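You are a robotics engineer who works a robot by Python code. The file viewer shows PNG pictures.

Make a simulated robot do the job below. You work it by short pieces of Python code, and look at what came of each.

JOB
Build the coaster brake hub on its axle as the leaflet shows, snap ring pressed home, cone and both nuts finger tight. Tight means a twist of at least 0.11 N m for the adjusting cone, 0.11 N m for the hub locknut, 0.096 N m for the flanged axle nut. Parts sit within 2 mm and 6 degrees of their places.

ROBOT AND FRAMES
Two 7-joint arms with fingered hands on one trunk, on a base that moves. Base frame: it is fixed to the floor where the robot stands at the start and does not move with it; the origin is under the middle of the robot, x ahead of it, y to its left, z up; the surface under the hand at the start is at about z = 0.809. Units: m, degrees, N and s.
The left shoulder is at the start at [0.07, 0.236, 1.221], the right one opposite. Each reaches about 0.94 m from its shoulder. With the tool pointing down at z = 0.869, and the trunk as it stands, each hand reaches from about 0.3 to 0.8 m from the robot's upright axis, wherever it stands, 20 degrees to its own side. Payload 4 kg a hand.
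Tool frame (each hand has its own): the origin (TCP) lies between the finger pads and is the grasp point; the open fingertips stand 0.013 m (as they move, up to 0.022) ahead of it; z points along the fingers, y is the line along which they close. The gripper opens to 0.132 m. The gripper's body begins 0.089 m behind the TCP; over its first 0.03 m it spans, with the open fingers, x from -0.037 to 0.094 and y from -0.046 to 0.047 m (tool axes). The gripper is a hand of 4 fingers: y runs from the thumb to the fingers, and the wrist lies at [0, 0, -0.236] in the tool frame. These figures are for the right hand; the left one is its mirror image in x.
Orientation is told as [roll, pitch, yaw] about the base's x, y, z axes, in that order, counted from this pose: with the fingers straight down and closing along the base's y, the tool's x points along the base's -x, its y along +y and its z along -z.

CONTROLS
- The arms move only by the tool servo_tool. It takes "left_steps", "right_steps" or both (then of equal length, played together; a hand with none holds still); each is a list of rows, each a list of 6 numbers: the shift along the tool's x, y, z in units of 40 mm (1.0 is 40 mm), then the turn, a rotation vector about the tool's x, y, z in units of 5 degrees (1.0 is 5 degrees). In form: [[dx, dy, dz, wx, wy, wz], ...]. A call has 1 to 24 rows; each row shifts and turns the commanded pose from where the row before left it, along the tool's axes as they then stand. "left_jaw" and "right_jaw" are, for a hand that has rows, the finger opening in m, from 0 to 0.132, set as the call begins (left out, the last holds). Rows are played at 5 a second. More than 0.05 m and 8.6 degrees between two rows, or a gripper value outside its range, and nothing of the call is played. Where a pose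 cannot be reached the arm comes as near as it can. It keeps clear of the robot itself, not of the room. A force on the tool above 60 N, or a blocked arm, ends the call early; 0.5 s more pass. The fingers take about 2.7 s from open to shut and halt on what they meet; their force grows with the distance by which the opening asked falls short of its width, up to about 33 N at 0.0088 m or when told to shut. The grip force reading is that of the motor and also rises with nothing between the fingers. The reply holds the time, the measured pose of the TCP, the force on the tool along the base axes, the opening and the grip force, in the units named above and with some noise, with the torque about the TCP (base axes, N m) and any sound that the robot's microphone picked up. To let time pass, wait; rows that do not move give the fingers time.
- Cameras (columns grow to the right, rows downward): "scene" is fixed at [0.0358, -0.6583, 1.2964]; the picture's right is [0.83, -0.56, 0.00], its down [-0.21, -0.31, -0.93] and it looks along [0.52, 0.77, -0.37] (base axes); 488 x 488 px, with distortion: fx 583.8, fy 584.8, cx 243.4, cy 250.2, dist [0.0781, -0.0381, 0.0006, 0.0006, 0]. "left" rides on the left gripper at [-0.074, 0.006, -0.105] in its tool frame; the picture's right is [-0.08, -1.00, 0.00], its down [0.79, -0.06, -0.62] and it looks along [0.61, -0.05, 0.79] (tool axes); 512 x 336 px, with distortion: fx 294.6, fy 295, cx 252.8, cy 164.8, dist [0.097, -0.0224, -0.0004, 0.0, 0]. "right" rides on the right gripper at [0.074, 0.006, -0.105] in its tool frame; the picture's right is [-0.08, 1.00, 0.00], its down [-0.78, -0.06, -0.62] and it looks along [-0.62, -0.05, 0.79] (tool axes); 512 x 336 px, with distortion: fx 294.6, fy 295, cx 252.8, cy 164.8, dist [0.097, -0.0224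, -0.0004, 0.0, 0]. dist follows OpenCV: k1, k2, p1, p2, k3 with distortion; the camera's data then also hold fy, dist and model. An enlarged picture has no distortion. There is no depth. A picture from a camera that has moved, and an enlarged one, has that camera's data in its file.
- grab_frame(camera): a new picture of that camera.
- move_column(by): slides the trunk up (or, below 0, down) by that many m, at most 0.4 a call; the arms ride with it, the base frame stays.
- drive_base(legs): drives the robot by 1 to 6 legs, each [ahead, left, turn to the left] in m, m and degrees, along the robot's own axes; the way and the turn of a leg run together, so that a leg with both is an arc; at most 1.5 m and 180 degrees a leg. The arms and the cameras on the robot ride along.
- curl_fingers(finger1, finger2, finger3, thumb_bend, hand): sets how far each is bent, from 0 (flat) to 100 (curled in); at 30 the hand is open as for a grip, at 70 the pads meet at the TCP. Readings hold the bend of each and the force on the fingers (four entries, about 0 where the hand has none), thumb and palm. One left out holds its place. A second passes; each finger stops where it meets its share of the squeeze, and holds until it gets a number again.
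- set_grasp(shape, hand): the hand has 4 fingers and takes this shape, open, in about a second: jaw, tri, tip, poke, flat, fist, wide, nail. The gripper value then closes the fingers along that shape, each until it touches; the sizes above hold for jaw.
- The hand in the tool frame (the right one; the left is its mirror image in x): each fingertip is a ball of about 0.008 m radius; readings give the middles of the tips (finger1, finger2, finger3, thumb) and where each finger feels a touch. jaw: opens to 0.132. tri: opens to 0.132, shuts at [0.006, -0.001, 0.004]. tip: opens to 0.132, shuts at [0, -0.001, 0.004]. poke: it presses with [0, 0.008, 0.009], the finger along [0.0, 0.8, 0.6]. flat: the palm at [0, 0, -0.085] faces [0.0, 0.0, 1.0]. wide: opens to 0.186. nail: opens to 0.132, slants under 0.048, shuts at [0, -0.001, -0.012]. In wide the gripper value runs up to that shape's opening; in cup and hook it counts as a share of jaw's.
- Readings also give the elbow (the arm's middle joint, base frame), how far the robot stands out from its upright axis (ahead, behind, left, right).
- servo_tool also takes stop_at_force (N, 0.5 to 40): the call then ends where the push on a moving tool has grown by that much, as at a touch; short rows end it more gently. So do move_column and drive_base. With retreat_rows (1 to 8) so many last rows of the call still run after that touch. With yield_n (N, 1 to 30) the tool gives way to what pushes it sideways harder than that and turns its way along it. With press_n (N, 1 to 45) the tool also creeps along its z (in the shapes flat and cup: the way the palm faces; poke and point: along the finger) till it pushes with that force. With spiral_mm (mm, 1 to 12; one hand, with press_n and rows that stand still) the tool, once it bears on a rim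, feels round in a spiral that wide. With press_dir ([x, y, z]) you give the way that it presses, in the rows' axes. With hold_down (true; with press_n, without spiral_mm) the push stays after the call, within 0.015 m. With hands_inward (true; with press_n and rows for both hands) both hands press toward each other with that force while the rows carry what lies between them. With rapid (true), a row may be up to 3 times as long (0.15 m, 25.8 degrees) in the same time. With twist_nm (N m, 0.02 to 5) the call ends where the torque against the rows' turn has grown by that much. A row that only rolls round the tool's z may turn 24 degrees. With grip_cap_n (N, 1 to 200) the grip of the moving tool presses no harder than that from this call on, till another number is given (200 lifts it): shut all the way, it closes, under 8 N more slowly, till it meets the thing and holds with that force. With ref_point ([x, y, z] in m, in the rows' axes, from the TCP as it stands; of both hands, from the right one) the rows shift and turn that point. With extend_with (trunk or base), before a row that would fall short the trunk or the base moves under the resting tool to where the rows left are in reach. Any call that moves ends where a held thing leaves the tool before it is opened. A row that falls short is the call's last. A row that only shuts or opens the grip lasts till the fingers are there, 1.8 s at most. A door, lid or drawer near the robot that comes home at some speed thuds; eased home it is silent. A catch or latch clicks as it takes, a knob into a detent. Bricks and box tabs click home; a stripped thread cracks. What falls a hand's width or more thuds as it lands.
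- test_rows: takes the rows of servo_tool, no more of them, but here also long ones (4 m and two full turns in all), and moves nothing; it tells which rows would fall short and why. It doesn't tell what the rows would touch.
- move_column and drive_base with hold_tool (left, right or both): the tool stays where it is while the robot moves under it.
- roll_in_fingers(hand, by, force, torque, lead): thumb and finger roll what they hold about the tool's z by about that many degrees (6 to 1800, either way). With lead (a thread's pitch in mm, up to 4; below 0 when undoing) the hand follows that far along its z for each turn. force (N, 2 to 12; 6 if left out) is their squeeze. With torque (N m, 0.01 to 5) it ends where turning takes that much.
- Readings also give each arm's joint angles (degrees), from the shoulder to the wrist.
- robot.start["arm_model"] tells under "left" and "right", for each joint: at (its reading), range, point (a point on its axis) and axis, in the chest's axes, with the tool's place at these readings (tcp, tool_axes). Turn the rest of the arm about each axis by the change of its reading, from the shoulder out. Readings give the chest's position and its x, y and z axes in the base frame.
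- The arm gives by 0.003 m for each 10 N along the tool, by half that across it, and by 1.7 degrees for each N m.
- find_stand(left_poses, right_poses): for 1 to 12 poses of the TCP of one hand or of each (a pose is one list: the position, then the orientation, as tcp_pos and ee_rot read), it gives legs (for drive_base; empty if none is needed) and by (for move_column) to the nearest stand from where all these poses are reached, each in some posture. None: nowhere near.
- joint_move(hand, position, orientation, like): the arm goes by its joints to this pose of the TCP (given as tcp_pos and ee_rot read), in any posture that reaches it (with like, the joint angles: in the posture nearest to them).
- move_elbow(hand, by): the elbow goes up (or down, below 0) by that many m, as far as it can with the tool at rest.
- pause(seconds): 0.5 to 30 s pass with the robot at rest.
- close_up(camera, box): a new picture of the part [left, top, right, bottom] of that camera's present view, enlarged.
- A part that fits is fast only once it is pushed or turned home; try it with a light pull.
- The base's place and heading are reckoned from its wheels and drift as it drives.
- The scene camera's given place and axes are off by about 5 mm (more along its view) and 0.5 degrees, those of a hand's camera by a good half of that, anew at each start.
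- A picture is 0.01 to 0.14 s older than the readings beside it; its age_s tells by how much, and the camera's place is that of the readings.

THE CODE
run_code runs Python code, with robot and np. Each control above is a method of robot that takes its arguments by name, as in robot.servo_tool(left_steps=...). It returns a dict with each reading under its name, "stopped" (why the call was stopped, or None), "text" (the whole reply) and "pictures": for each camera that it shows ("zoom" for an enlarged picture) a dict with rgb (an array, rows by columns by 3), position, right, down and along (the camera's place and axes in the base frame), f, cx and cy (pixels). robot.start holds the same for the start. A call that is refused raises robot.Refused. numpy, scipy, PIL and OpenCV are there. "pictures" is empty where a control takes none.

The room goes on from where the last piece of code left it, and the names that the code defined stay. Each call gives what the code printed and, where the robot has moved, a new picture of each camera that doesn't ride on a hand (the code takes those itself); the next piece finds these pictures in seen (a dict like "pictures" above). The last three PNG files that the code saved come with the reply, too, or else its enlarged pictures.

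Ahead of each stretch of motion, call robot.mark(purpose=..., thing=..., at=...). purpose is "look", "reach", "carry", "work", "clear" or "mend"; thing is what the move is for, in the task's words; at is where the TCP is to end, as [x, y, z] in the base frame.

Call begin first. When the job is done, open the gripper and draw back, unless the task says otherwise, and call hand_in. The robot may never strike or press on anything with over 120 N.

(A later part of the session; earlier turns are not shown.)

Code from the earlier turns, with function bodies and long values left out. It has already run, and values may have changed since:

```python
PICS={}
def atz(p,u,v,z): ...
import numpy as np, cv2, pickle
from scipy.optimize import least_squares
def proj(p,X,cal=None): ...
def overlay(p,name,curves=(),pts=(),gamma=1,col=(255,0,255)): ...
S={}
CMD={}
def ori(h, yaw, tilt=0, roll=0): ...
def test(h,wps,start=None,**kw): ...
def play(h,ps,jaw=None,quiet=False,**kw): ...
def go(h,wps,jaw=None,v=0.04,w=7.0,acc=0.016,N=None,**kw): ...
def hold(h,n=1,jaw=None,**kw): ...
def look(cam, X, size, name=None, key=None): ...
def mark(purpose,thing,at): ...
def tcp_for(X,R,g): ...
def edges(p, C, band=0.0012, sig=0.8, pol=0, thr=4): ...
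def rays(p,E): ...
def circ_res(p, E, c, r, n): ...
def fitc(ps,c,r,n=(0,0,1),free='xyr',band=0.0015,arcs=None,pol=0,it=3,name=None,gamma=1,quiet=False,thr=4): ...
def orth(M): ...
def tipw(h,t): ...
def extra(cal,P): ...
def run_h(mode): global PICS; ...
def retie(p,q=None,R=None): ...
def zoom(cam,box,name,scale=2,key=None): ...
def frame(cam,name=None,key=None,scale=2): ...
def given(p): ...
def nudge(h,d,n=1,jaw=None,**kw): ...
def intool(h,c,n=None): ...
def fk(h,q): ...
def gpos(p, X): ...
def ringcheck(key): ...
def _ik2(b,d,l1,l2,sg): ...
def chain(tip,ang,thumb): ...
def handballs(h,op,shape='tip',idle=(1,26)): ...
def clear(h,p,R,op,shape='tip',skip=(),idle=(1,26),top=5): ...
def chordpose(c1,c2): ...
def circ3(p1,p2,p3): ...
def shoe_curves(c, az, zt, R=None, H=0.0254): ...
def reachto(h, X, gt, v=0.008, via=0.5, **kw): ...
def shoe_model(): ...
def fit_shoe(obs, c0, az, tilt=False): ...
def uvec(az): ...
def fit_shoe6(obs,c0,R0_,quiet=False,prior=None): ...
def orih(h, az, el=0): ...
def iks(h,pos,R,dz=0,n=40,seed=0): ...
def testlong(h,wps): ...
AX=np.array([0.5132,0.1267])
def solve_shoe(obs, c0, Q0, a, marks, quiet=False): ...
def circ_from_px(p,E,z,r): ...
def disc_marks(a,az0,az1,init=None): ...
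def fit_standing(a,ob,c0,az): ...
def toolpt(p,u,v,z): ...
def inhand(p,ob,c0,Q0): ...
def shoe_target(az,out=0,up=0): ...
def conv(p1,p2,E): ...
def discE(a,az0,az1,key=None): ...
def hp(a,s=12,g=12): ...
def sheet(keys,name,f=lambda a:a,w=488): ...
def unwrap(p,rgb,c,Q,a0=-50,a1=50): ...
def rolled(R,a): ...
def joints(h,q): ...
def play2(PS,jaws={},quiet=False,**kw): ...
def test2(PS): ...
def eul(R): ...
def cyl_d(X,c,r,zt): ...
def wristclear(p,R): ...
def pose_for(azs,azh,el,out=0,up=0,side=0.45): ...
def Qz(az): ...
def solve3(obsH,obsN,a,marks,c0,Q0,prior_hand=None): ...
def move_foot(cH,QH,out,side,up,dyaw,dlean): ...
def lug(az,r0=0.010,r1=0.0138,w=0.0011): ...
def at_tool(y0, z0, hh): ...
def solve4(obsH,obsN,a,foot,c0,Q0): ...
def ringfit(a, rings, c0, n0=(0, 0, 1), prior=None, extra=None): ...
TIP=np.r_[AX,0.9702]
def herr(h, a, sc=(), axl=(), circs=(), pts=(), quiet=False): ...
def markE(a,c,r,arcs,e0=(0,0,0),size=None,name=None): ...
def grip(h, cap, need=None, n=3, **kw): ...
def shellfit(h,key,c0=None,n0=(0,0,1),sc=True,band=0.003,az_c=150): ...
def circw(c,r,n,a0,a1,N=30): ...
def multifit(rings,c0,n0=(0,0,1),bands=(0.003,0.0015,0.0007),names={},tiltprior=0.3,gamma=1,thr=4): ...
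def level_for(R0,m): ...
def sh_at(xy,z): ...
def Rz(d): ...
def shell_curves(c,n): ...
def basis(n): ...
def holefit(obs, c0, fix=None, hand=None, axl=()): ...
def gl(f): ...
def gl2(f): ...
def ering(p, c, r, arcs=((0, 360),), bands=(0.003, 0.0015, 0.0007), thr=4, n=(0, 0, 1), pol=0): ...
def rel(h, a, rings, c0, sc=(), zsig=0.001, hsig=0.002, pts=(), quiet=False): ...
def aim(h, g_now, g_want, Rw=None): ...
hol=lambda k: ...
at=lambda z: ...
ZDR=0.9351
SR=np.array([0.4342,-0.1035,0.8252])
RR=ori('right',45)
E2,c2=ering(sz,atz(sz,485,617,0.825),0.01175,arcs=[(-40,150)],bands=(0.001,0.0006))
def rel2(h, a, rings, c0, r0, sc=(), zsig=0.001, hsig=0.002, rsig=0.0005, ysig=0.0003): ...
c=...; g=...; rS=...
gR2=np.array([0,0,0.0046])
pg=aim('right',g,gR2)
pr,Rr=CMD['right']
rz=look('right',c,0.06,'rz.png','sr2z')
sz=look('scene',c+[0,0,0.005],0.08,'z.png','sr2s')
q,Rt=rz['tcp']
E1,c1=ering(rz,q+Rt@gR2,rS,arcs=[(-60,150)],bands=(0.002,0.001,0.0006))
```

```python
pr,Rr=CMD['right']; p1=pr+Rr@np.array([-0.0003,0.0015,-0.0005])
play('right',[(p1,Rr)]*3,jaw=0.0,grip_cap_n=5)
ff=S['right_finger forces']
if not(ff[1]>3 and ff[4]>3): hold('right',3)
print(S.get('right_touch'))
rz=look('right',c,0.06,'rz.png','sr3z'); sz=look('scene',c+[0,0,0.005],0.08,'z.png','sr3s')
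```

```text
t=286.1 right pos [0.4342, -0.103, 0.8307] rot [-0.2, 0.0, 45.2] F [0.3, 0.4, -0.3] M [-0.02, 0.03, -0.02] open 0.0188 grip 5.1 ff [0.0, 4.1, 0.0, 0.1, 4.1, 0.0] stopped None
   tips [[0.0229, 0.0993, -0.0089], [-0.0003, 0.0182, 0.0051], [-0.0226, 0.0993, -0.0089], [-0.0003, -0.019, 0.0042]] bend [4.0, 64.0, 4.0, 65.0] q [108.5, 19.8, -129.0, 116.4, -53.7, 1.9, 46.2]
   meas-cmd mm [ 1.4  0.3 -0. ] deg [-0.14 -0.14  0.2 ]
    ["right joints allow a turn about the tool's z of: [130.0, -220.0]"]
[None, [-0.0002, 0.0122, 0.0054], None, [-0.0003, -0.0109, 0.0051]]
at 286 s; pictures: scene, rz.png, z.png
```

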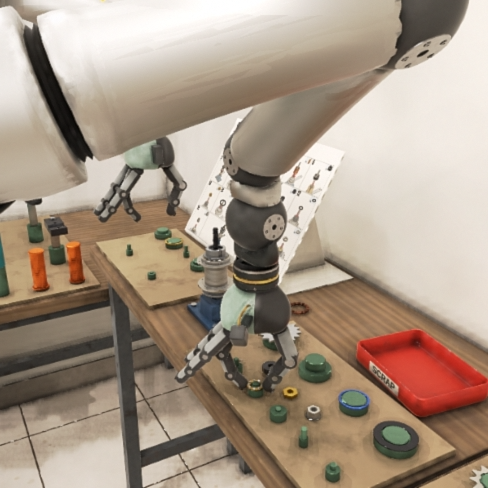

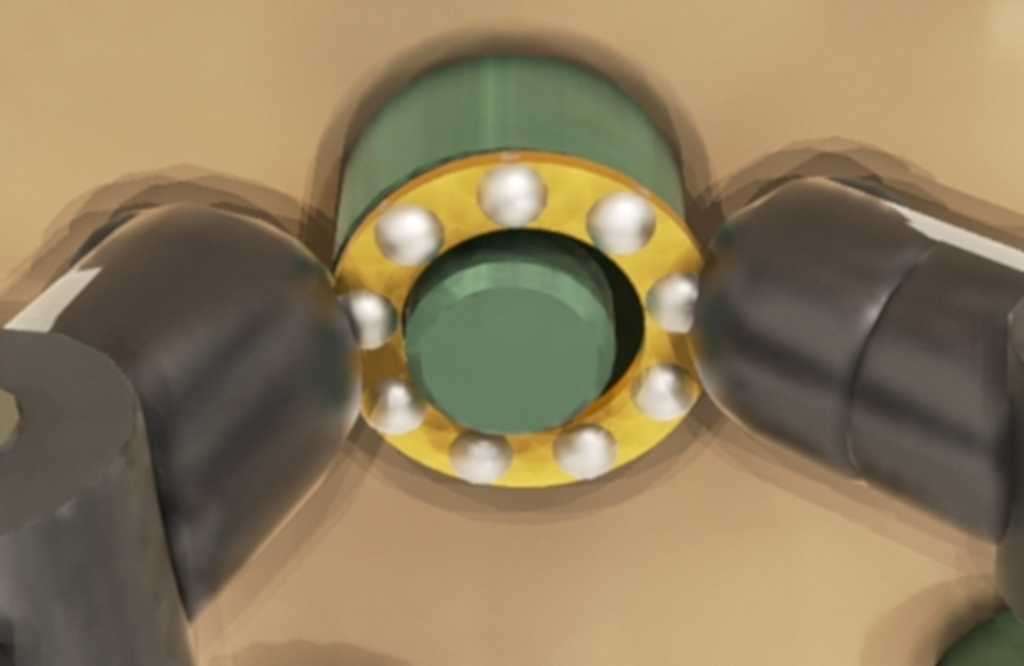

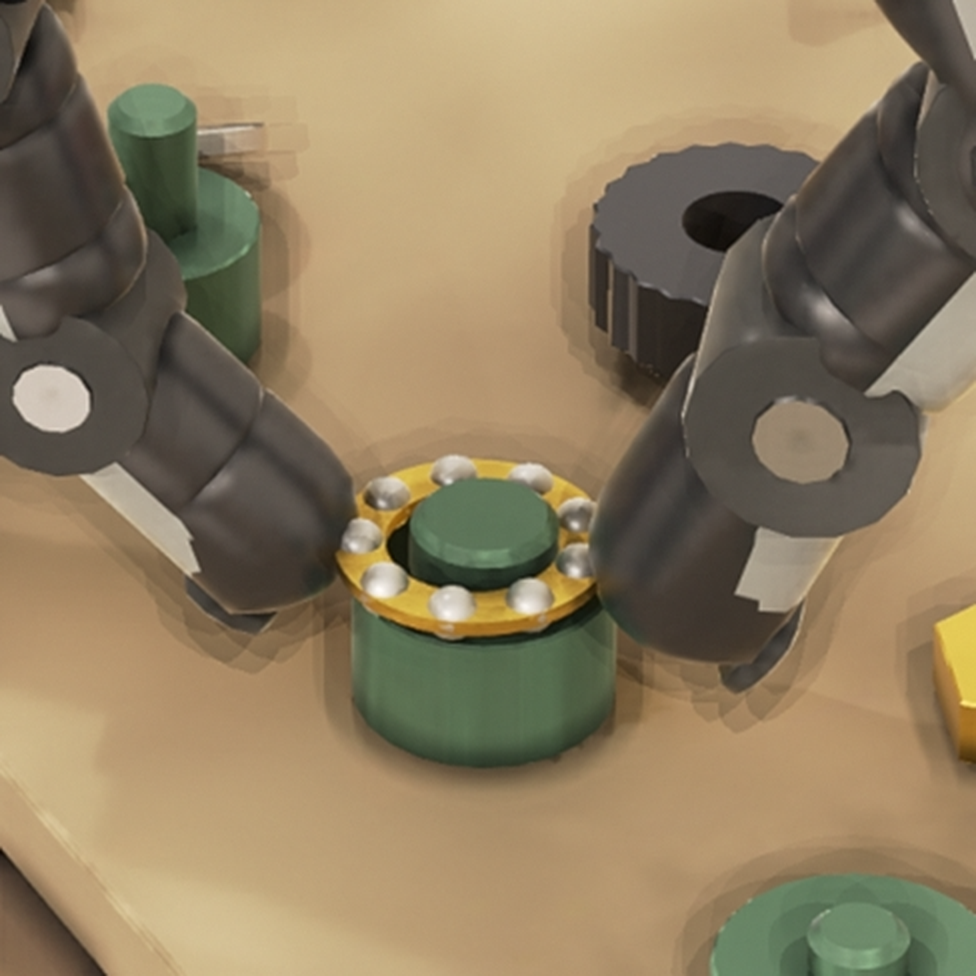

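```python
pr,Rr=CMD['right']; gR2=np.array([-0.0003,0.0005,0.0052])
at=lambda z:tcp_for(np.r_[AX,z],RR,gR2)
mark('carry','small ball retainer',at(0.944))
W=[(pr+Rr@np.array([0,-0.0004,-0.02]),Rr,0.008),(np.array([0.45,-0.04,0.92]),RR,0.05),(np.array([0.497,0.085,0.998]),RR,0.03),(at(0.992),RR,0.005),(at(0.980),RR)]
t=test('right',W)
if 'every row' in t['text']:
    go('right',W,acc=0.012)
    rz=look('right',np.r_[AX,0.972],0.06,'rz.png','sr4z'); sz=look('scene',np.r_[AX,0.972],0.08,'z.png','sr4s')
```

```text
every row is in reach
right fingertips at the last pose, as now bent (base frame): [[0.427, 0.18, 0.992], [0.501, 0.139, 0.979], [0.46, 0.213, 0.992], [0.527, 0.113, 0.98]]
t=289.5 right pos [0.5141, 0.1267, 0.9835] rot [-0.2, 0.0, 45.2] F [-0.2, 0.0, 0.1] M [-0.01, 0.01, 0.01] open 0.0178 grip 5.2 ff [0.1, 5.1, 0.1, 0.1, 5.0, 0.0] stopped None
   tips [[0.0228, 0.0907, -0.0021], [-0.0003, 0.0182, 0.0051], [-0.0225, 0.0813, 0.0014], [-0.0005, -0.0189, 0.0048]] bend [13.0, 64.0, 22.0, 65.0] q [118.1, -13.6, -116.4, 74.7, -64.6, 34.5, 44.5]
   meas-cmd mm [ 0.8  0.6 -1.7] deg [-0.14 -0.14  0.2 ]
    ["right joints allow a turn about the tool's z of: [130.0, -80.0]"]
at 289 s; pictures: scene, rz.png, z.png
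```

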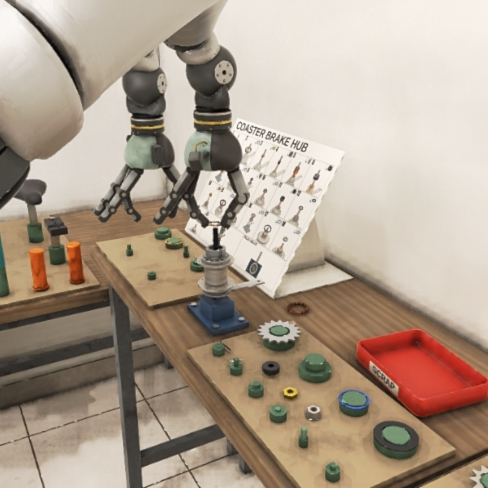

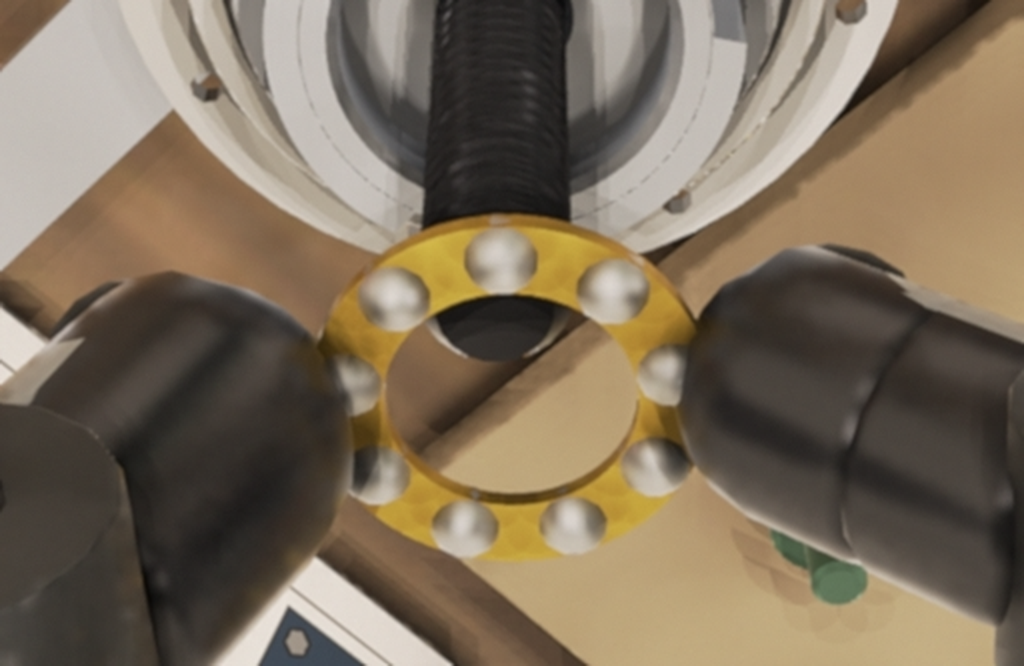

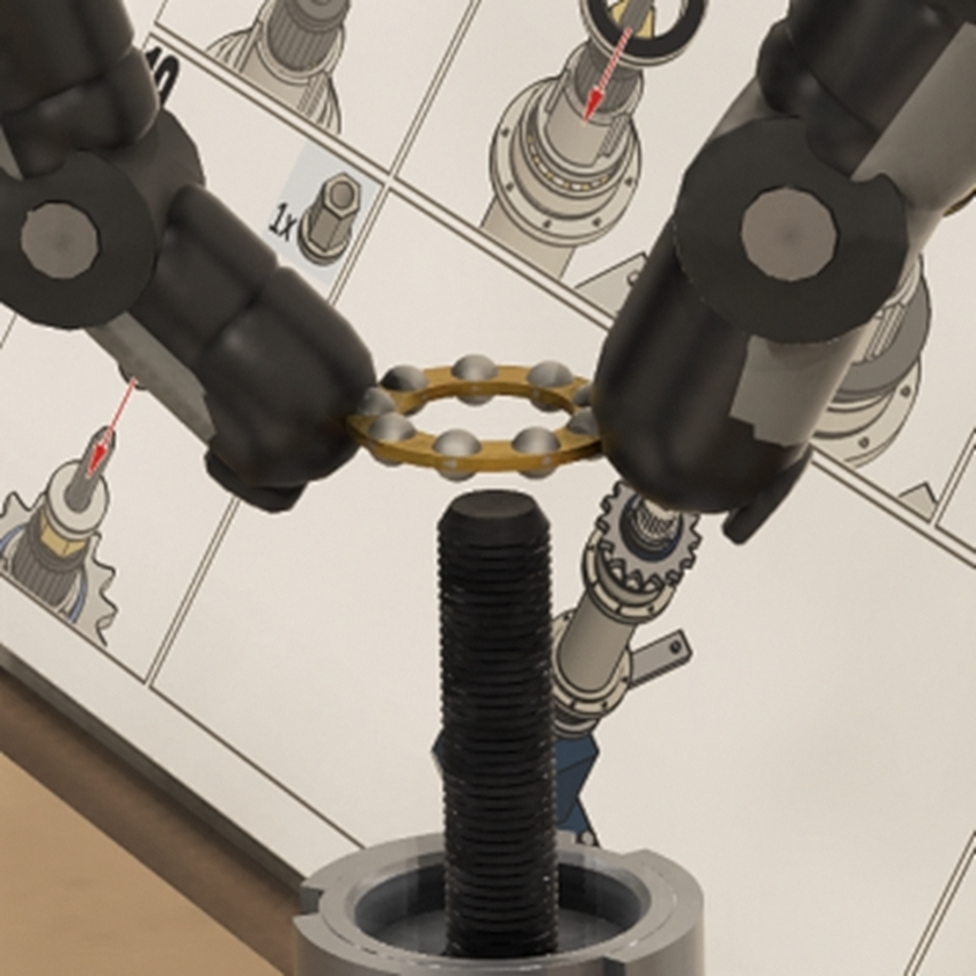

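```python
rz=PICS['sr4z']; sz=PICS['sr4s']; q,Rt=rz['tcp']
E1,c1=ering(rz,q+Rt@gR2,0.0072,arcs=[(0,360)],bands=(0.002,0.001,0.0005)); g1=Rt.T@(c1-q); print(g1*1000)
e=herr('right',rz,sc=[(sz,g1,484,413)],axl=[(497,210),(501,20)],pts=[(TIP,496,312)])
d=c1+e-TIP; print('offset',d*1000)
overlay(rz,'o1.png',[circw(c1+e,0.0072,(0,0,1),0,360,36),circw(c1+e,rS,(0,0,1),0,360,72),circw(TIP,0.0035,(0,0,1),0,360,36),circw(np.r_[AX,ZDR],0.0172,(0,0,1),0,360,72)])
```

```text
[-0.5756  0.2957  6.4496]
hand err [-0.9  0.7  0.9] res [ 0.19 -0.04 -0.01 -0.13] 0.19
offset [0.2286 1.2802 7.715 ]
at 289 s; pictures: o1.png
```

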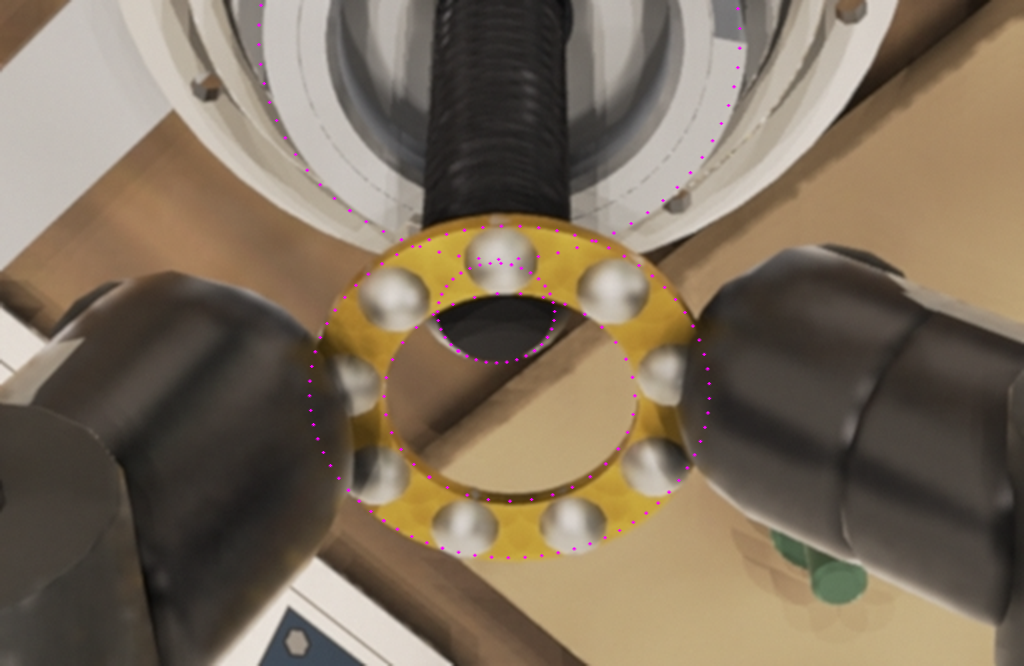

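```python
pr,Rr=CMD['right']; p1=pr+[-0.0005,-0.001,0]
play('right',[(p1-[0,0,d],Rr) for d in (0.002,0.006,0.012,0.018,0.024,0.029,0.032,0.034)])
rz=look('right',np.r_[AX,0.94],0.06,'rz.png','sr5z'); sz=look('scene',np.r_[AX,0.945],0.07,'z.png','sr5s'); q,Rt=rz['tcp']
E1,c1=ering(rz,q+Rt@g1,0.0072,arcs=[(100,350)],bands=(0.001,0.0005)); print(Rt.T@(c1-q)*1000)
```

```text
t=291.4 right pos [0.5142, 0.1263, 0.9496] rot [-0.2, 0.0, 45.2] F [0.1, 0.0, -0.6] M [0.01, -0.04, -0.03] open 0.0178 grip 4.9 ff [0.0, 5.1, 0.0, 0.0, 5.0, 0.0] stopped None
   tips [[0.0228, 0.0907, -0.0021], [-0.0003, 0.0182, 0.0051], [-0.0225, 0.0813, 0.0014], [-0.0005, -0.0189, 0.0048]] bend [13.0, 64.0, 22.0, 65.0] q [114.4, -13.8, -117.6, 74.8, -63.1, 31.1, 45.2]
   meas-cmd mm [ 1.4  1.2 -1.6] deg [-0.14 -0.14  0.2 ]
    ["right joints allow a turn about the tool's z of: [130.0, -80.0]"]
[0.063  0.3916 5.3424]
at 291 s; pictures: scene, rz.png, z.png
```

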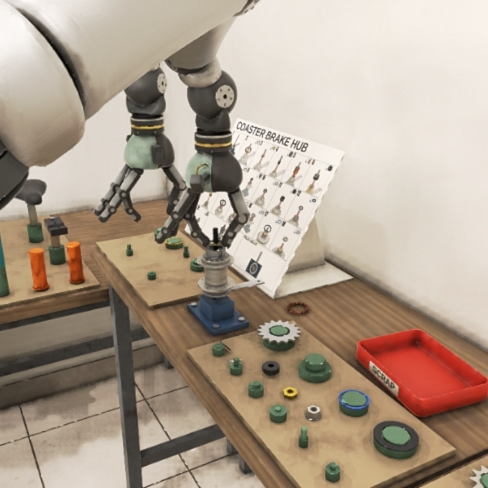

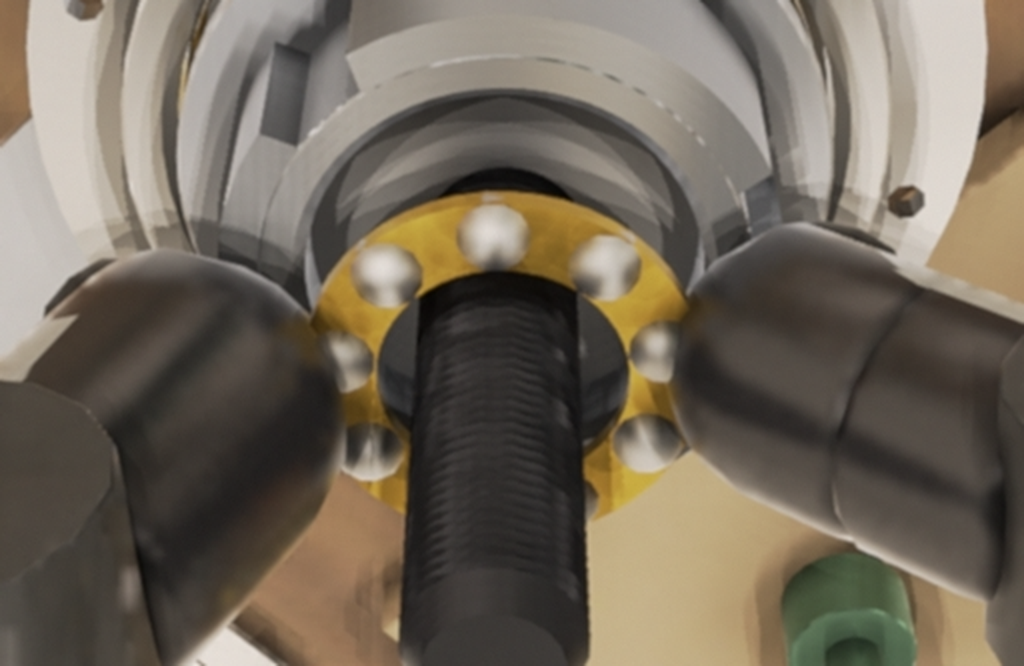

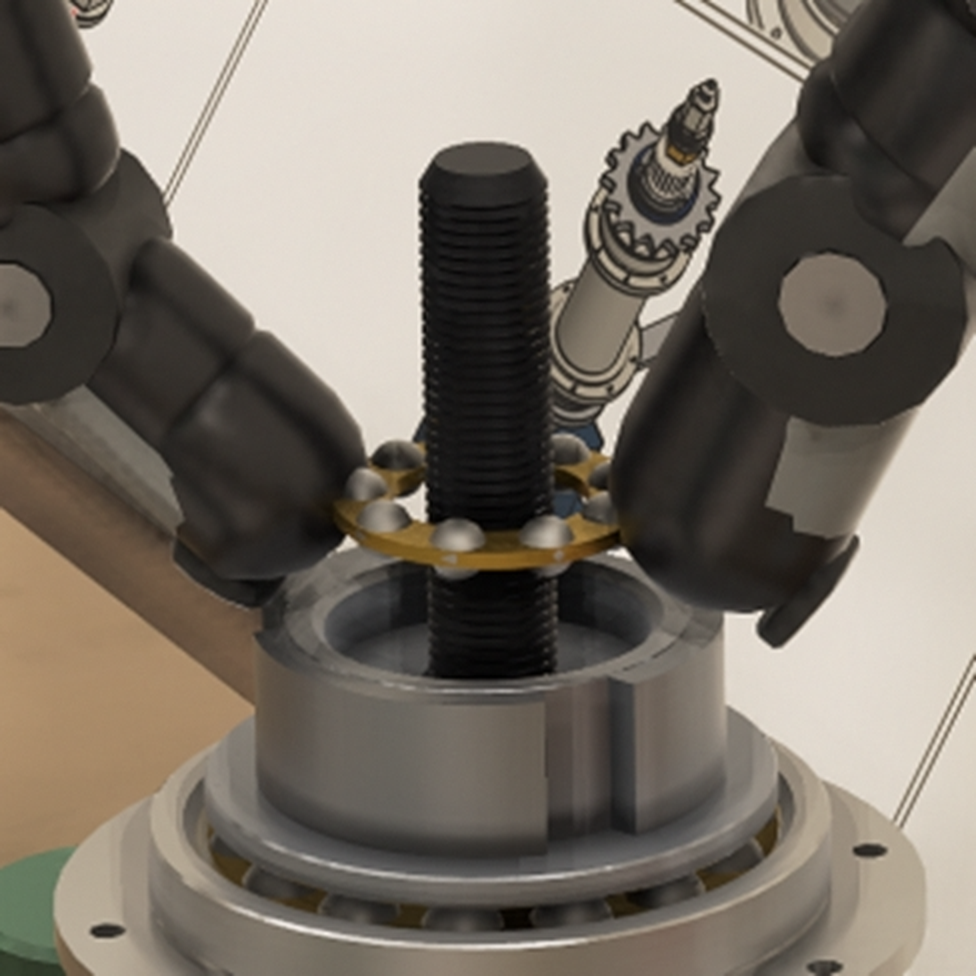

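```python
g1=np.array([-0.0003,0.0003,0.006])
E3,c3=ering(rz,np.r_[AX,ZDR]+[0,0,0],0.0148,arcs=[(160,290)],bands=(0.0012,0.0006))
e=herr('right',rz,sc=[(sz,g1,486,497)],axl=[(495,640),(498,300)],circs=[(E3,np.array([0.5128,0.1269,ZDR]),0.0148)])
d=q+e+Rt@g1-np.array([0.5128,0.1269,ZDR]); print(d*1000)
overlay(rz,'o1.png',[circw(q+e+Rt@g1,0.0072,(0,0,1),0,360,36),circw(TIP,0.0035,(0,0,1),0,360,36),circw(np.r_[0.5128,0.1269,ZDR],0.0172,(0,0,1),0,360,72),circw(np.r_[0.5128,0.1269,ZDR],0.0148,(0,0,1),0,360,72)])
```

```text
hand err [-0.7  0.7  0.5] res [ 0.22 -0.04 -0.11 -0.15] 0.22
[0.709  0.537  9.0087]
at 291 s; pictures: o1.png
```

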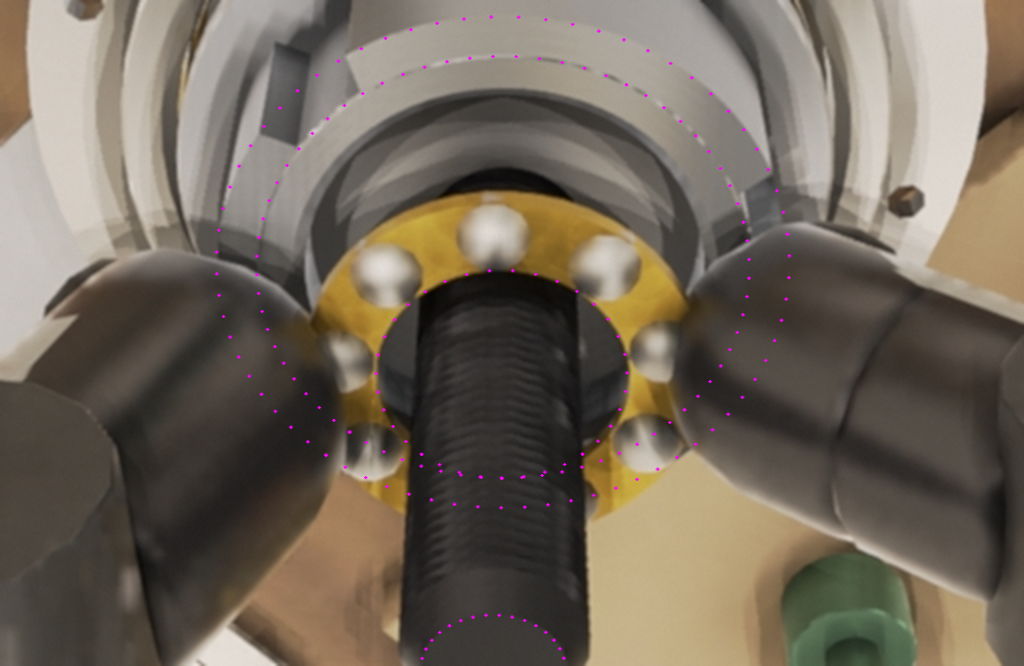

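```python
pr,Rr=CMD['right']; p1=pr+[-0.0005,-0.0004,-0.0008]
play('right',[(p1,Rr)])
mark('clear','small ball retainer',p1)
hold('right',2,jaw=0.038)
rz=look('right',np.r_[AX,0.936],0.06,'rz.png','sr6z'); sz=look('scene',np.r_[AX,0.94],0.07,'z.png','sr6s')
```

```text
t=291.9 right pos [0.512, 0.1258, 0.9486] rot [-0.2, -0.1, 45.2] F [-0.5, 0.2, 0.1] M [0.01, -0.02, -0.01] open 0.0178 grip 5.1 ff [0.0, 5.6, 0.1, 0.1, 5.0, 0.0] stopped None
   tips [[0.0228, 0.0907, -0.0021], [-0.0003, 0.0182, 0.0051], [-0.0225, 0.0813, 0.0014], [-0.0005, -0.0189, 0.0048]] bend [13.0, 64.0, 22.0, 65.0] q [114.4, -13.6, -117.5, 75.3, -63.1, 30.7, 45.4]
   meas-cmd mm [-0.3  1.1 -1.8] deg [-0.07 -0.21  0.2 ]
    ["right joints allow a turn about the tool's z of: [130.0, -90.0]"]
t=293.8 right pos [0.5121, 0.1258, 0.9484] rot [-0.2, 0.0, 45.2] F [-0.3, 0.0, -0.2] M [0.02, 0.02, -0.01] open 0.0356 grip 0.0 ff [0.0, 0.1, 0.1, 0.1, 0.0, 0.0] stopped None
   tips [[0.0226, 0.0992, -0.0093], [0.0001, 0.0276, 0.006], [-0.0228, 0.1025, -0.0122], [0.0005, -0.0294, 0.0036]] bend [4.0, 58.0, 2.0, 59.0] q [114.4, -13.6, -117.5, 75.3, -63.1, 30.7, 45.4]
   meas-cmd mm [-0.2  1.1 -2. ] deg [-0.14 -0.14  0.2 ]
    ["right joints allow a turn about the tool's z of: [130.0, -90.0]"]
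at 294 s; pictures: scene, rz.png, z.png
```

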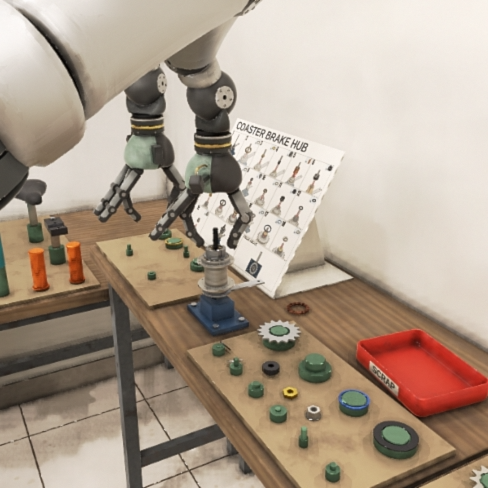

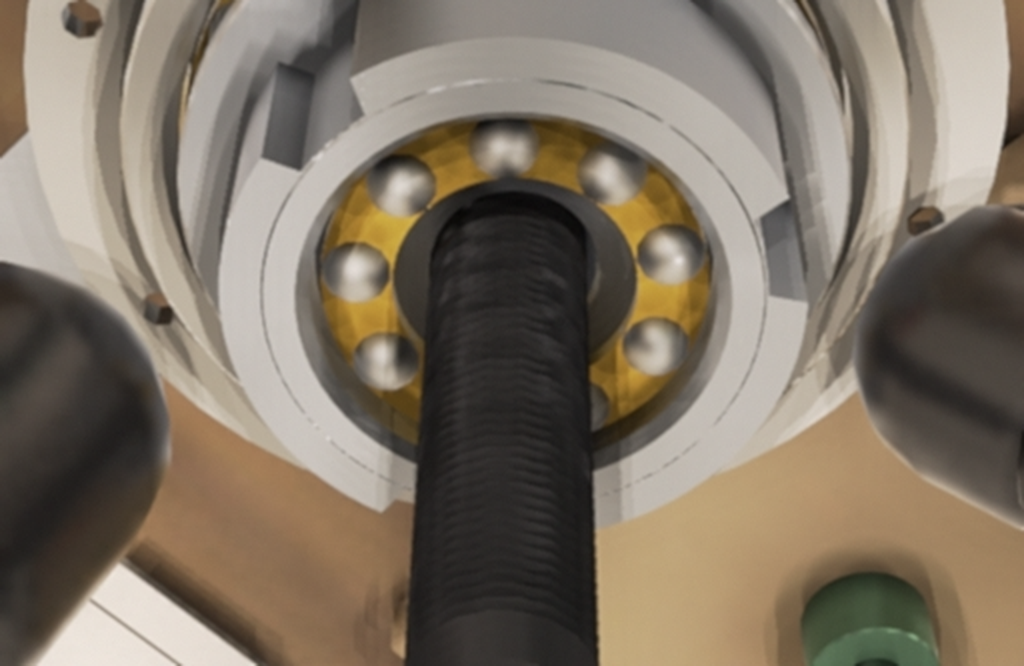

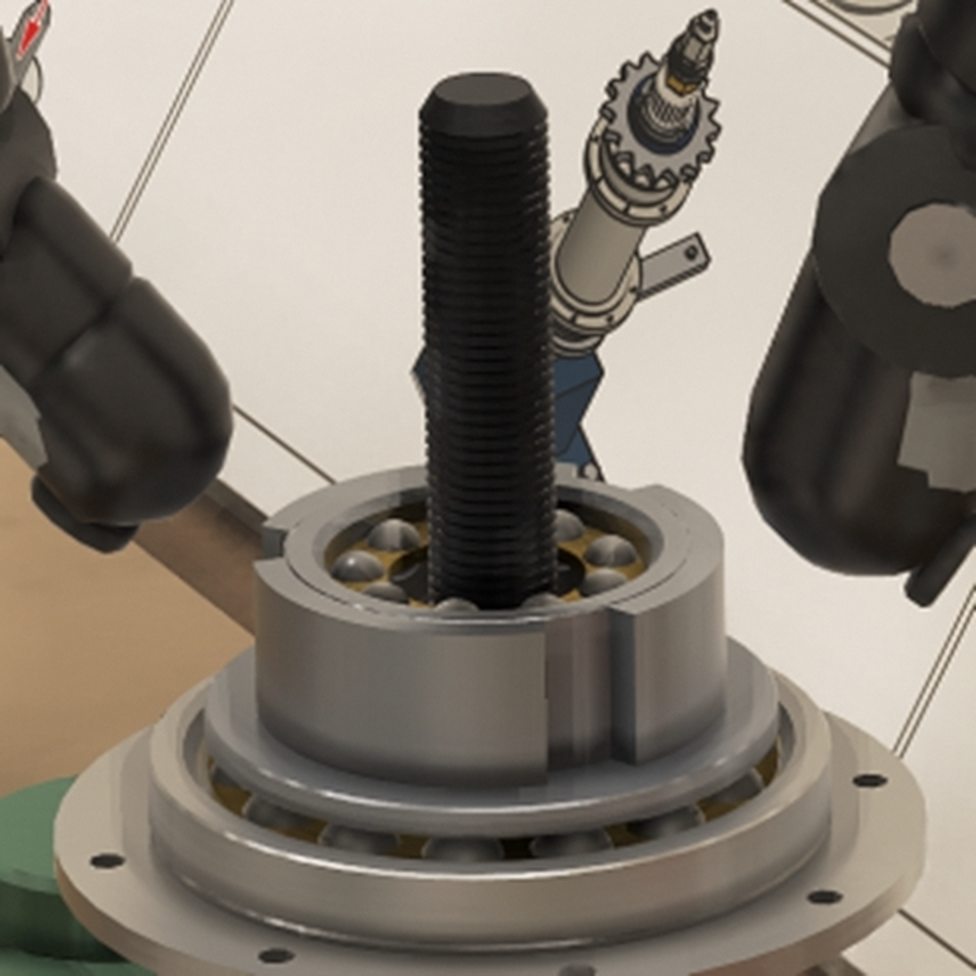

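```python
CN=np.array([0.4799,-0.0769,0.825]); RC=ori('right',88); pr,Rr=CMD['right']
mark('reach','adjusting cone',CN+[0,0,0.002])
W=[(pr+[-0.003,-0.003,0.04],Rr,0.012),(np.array([0.495,0.05,0.975]),ori('right',55),0.04),(CN+[0,0.008,0.05],RC,0.015),(CN+[0,0,0.024],RC)]
go('right',W,jaw=0.038)
rz=look('right',CN,0.06,'rz.png','cn1z'); sz=look('scene',CN+[0,0,0.008],0.08,'z.png','cn1s')
```

```text
t=296.8 right pos [0.4811, -0.0778, 0.8469] rot [0.2, 0.1, 88.1] F [0.5, 0.1, -0.5] M [-0.03, 0.0, -0.02] open 0.0356 grip 0.0 ff [0.0, 0.0, 0.0, 0.1, 0.0, 0.1] stopped None
   tips [[0.0226, 0.1036, -0.012], [0.0001, 0.0276, 0.006], [-0.0228, 0.1025, -0.0122], [0.0005, -0.0294, 0.0036]] bend [1.0, 58.0, 2.0, 59.0] q [110.2, 14.6, -128.7, 106.4, -53.1, 9.8, 0.2]
   meas-cmd mm [ 1.2 -0.9 -2.1] deg [-0.09  0.2   0.1 ]
    ["right joints allow a turn about the tool's z of: [180.0, -180.0]"]
at 297 s; pictures: scene, rz.png, z.png
```

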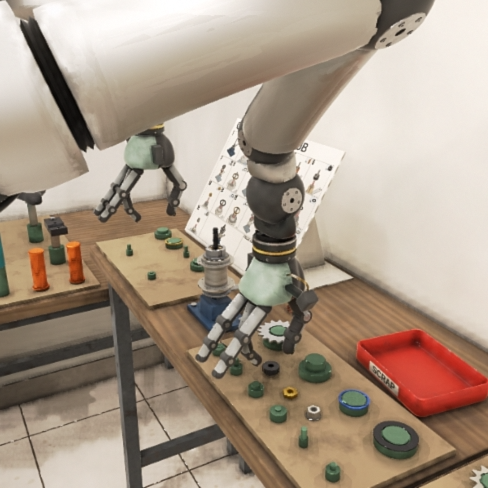

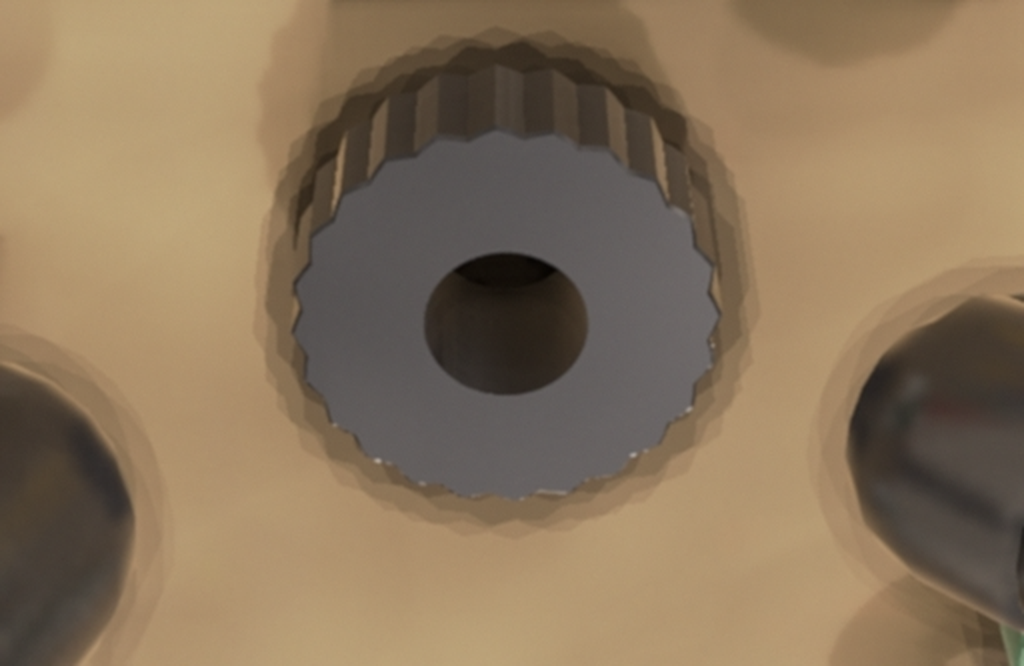

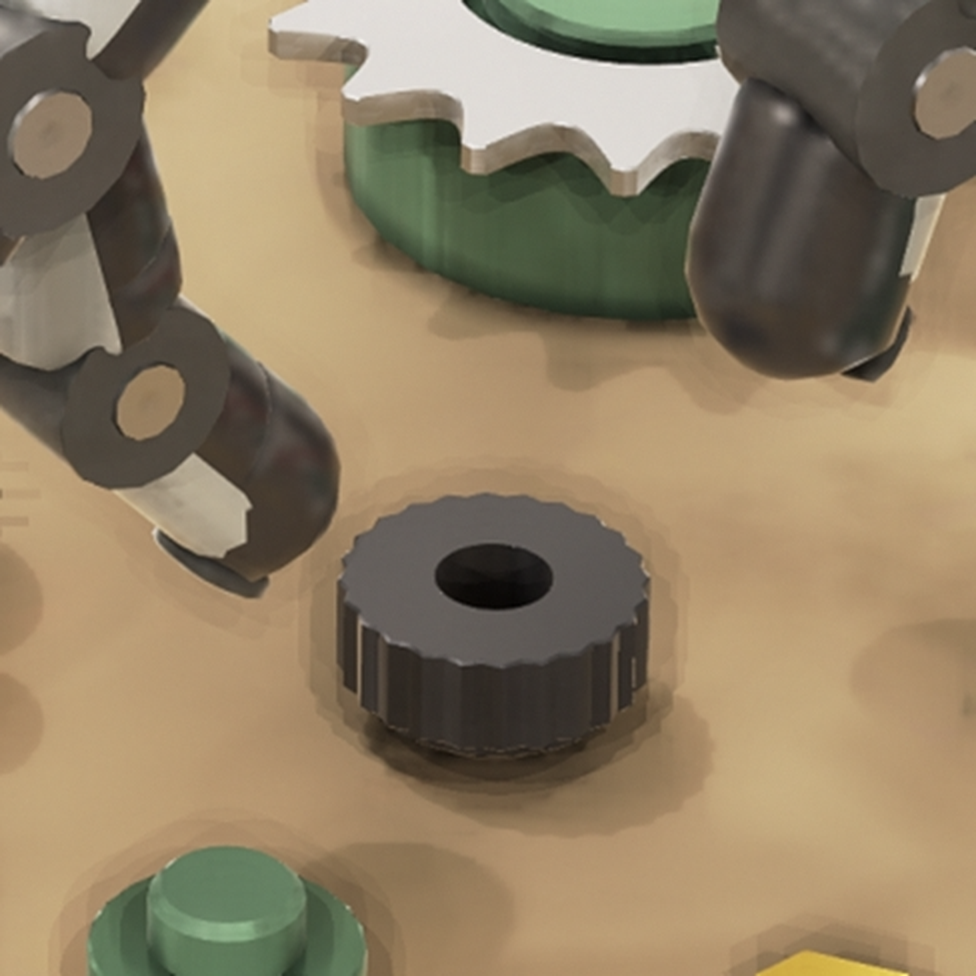

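```python
rz=PICS['cn1z']; sz=PICS['cn1s']; q,Rt=rz['tcp']; ft=np.array(S['right_fingertips'])
E1,c1=ering(rz,atz(rz,507,324,0.8235),0.0049,bands=(0.0008,0.0004)); print(c1,len(E1))
E2,c2=ering(sz,atz(sz,494,576,0.8235),0.0049,bands=(0.0006,0.0004)); print(c2,len(E2))
c,e,g,rb=rel2('right',rz,[(rz,E1,1,0),(sz,E2,1,0)],np.r_[CN[:2],0.8235],0.0049,sc=[(sz,ft[1],240,479),(sz,ft[3],801,267)],zsig=0.002)
for hgt in (0.012,0.013,0.014): print(hgt,proj(rz,c-[0,0,hgt]+rb*np.r_[uvec(88)[:2],0]))
overlay(rz,'o1.png',[circw(c,rb,(0,0,1),0,360,36),circw(c,0.013,(0,0,1),0,360,72),circw(c-[0,0,.009],0.013,(0,0,1),180,360,36),circw(c-[0,0,.013],rb,(0,0,1),0,180,18)])
overlay(sz,'o2.png',[circw(c,rb,(0,0,1),0,360,36),circw(c,0.013,(0,0,1),0,360,72),circw(c-[0,0,.009],0.013,(0,0,1),150,330,36)]+[circw(q+e+Rt@ft[i],r,sz['along'],0,360,36) for i,r in ((1,0.008),(3,0.0095))])
```

```text
[ 0.4803 -0.0762  0.8231] 30
[ 0.4817 -0.0745  0.8229] 30
part [ 0.4814 -0.0749  0.8233] r 4.92 hand err [1.  0.8 1.1] in tool [-2.1  0.7 24.7] chi 10.2
0.012 [509.3487 295.4778]
0.013 [509.216  287.7551]
0.014 [509.0846 280.107 ]
at 297 s; pictures: o1.png, o2.png
```

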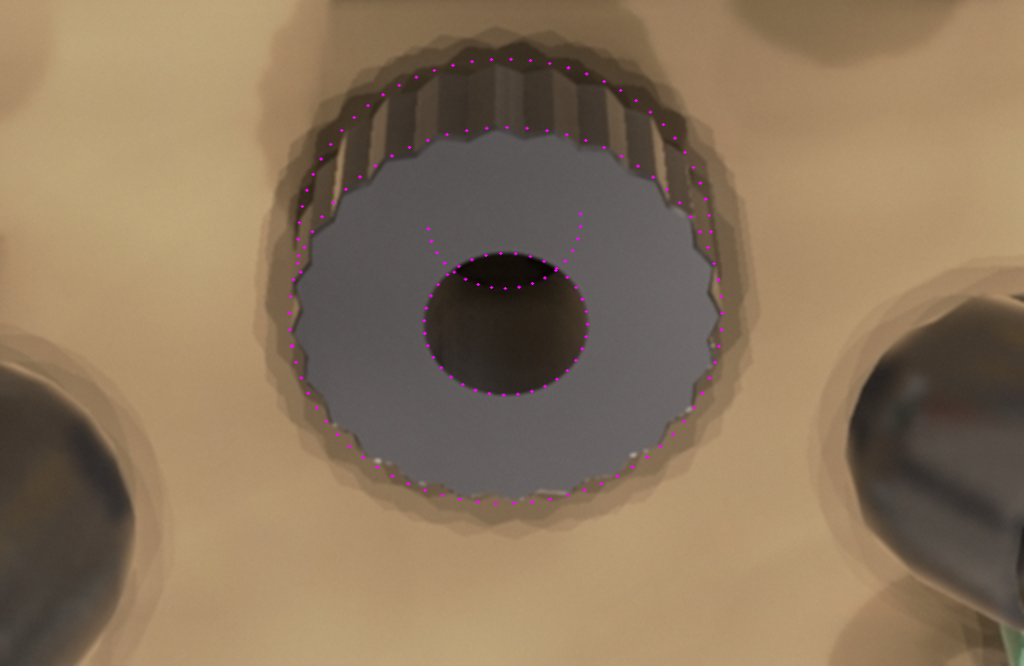

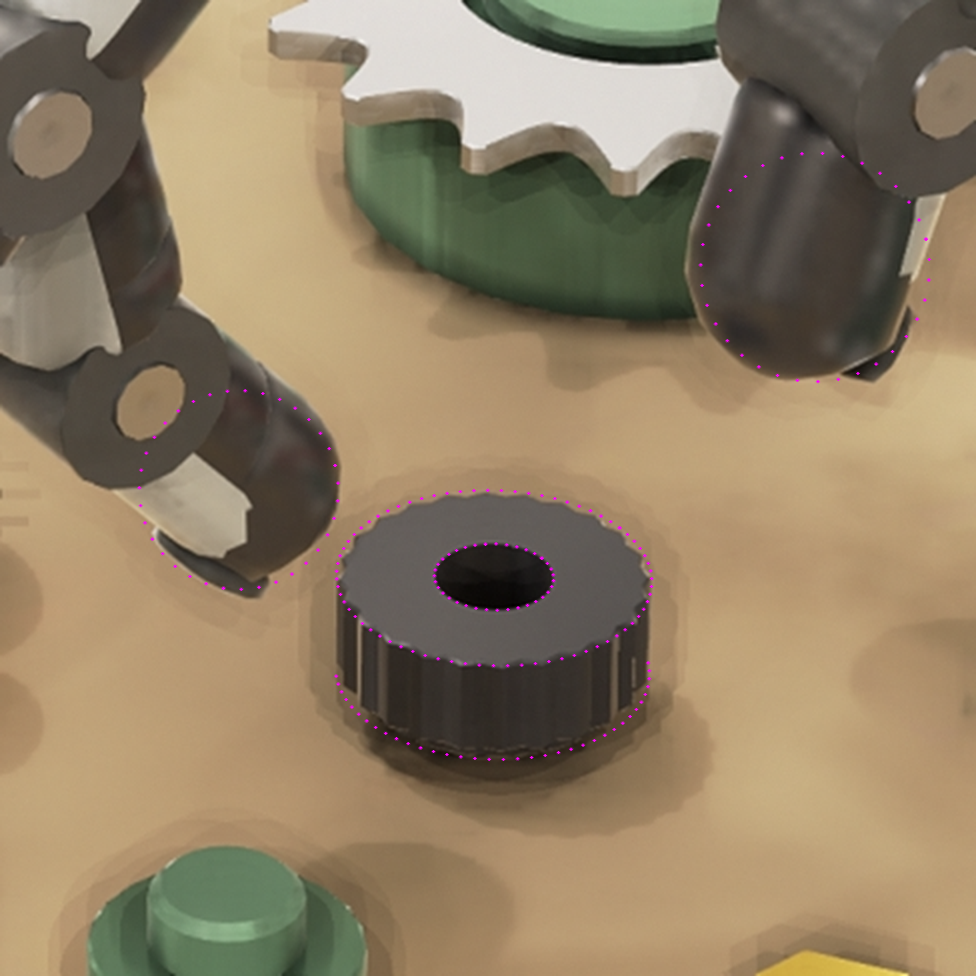

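```python
gC=np.array([0,-0.0003,0.0024]); pg=aim('right',g,gC); pr,Rr=CMD['right']; print((pg-pr)*1000); CN=c
go('right',[(pg+[0,0,0.010],Rr,0.004),(pg,Rr)],v=0.007,jaw=0.033)
rz=look('right',c,0.06,'rz.png','cn2z'); sz=look('scene',c+[0,0,0.0],0.08,'z.png','cn2s'); q,Rt=rz['tcp']
E1,c1=ering(rz,q+Rt@gC,rb,bands=(0.002,0.001,0.0004)); print(len(E1),Rt.T@(c1-q)*1000)
```

```text
[ -1.0469   2.1134 -22.2862]
t=298.0 right pos [0.4819, -0.0763, 0.8252] rot [0.2, 0.2, 88.1] F [1.2, 0.4, -0.6] M [-0.01, -0.03, 0.01] open 0.0328 grip 0.0 ff [0.0, 0.0, 0.0, 0.0, 0.0, 0.0] stopped None
   tips [[0.0226, 0.1031, -0.0131], [0.0002, 0.0236, 0.0049], [-0.0223, 0.101, -0.0101], [-0.0003, -0.0265, 0.0022]] bend [1.0, 60.0, 2.0, 60.0] q [107.4, 13.6, -129.5, 104.8, -52.2, 7.9, -0.2]
   meas-cmd mm [ 3.  -1.5 -1.5] deg [-0.19  0.21  0.1 ]
    ["right joints allow a turn about the tool's z of: [180.0, -180.0]"]
30 [ 0.3436 -0.0295  2.3518]
at 298 s; pictures: scene, rz.png, z.png
```

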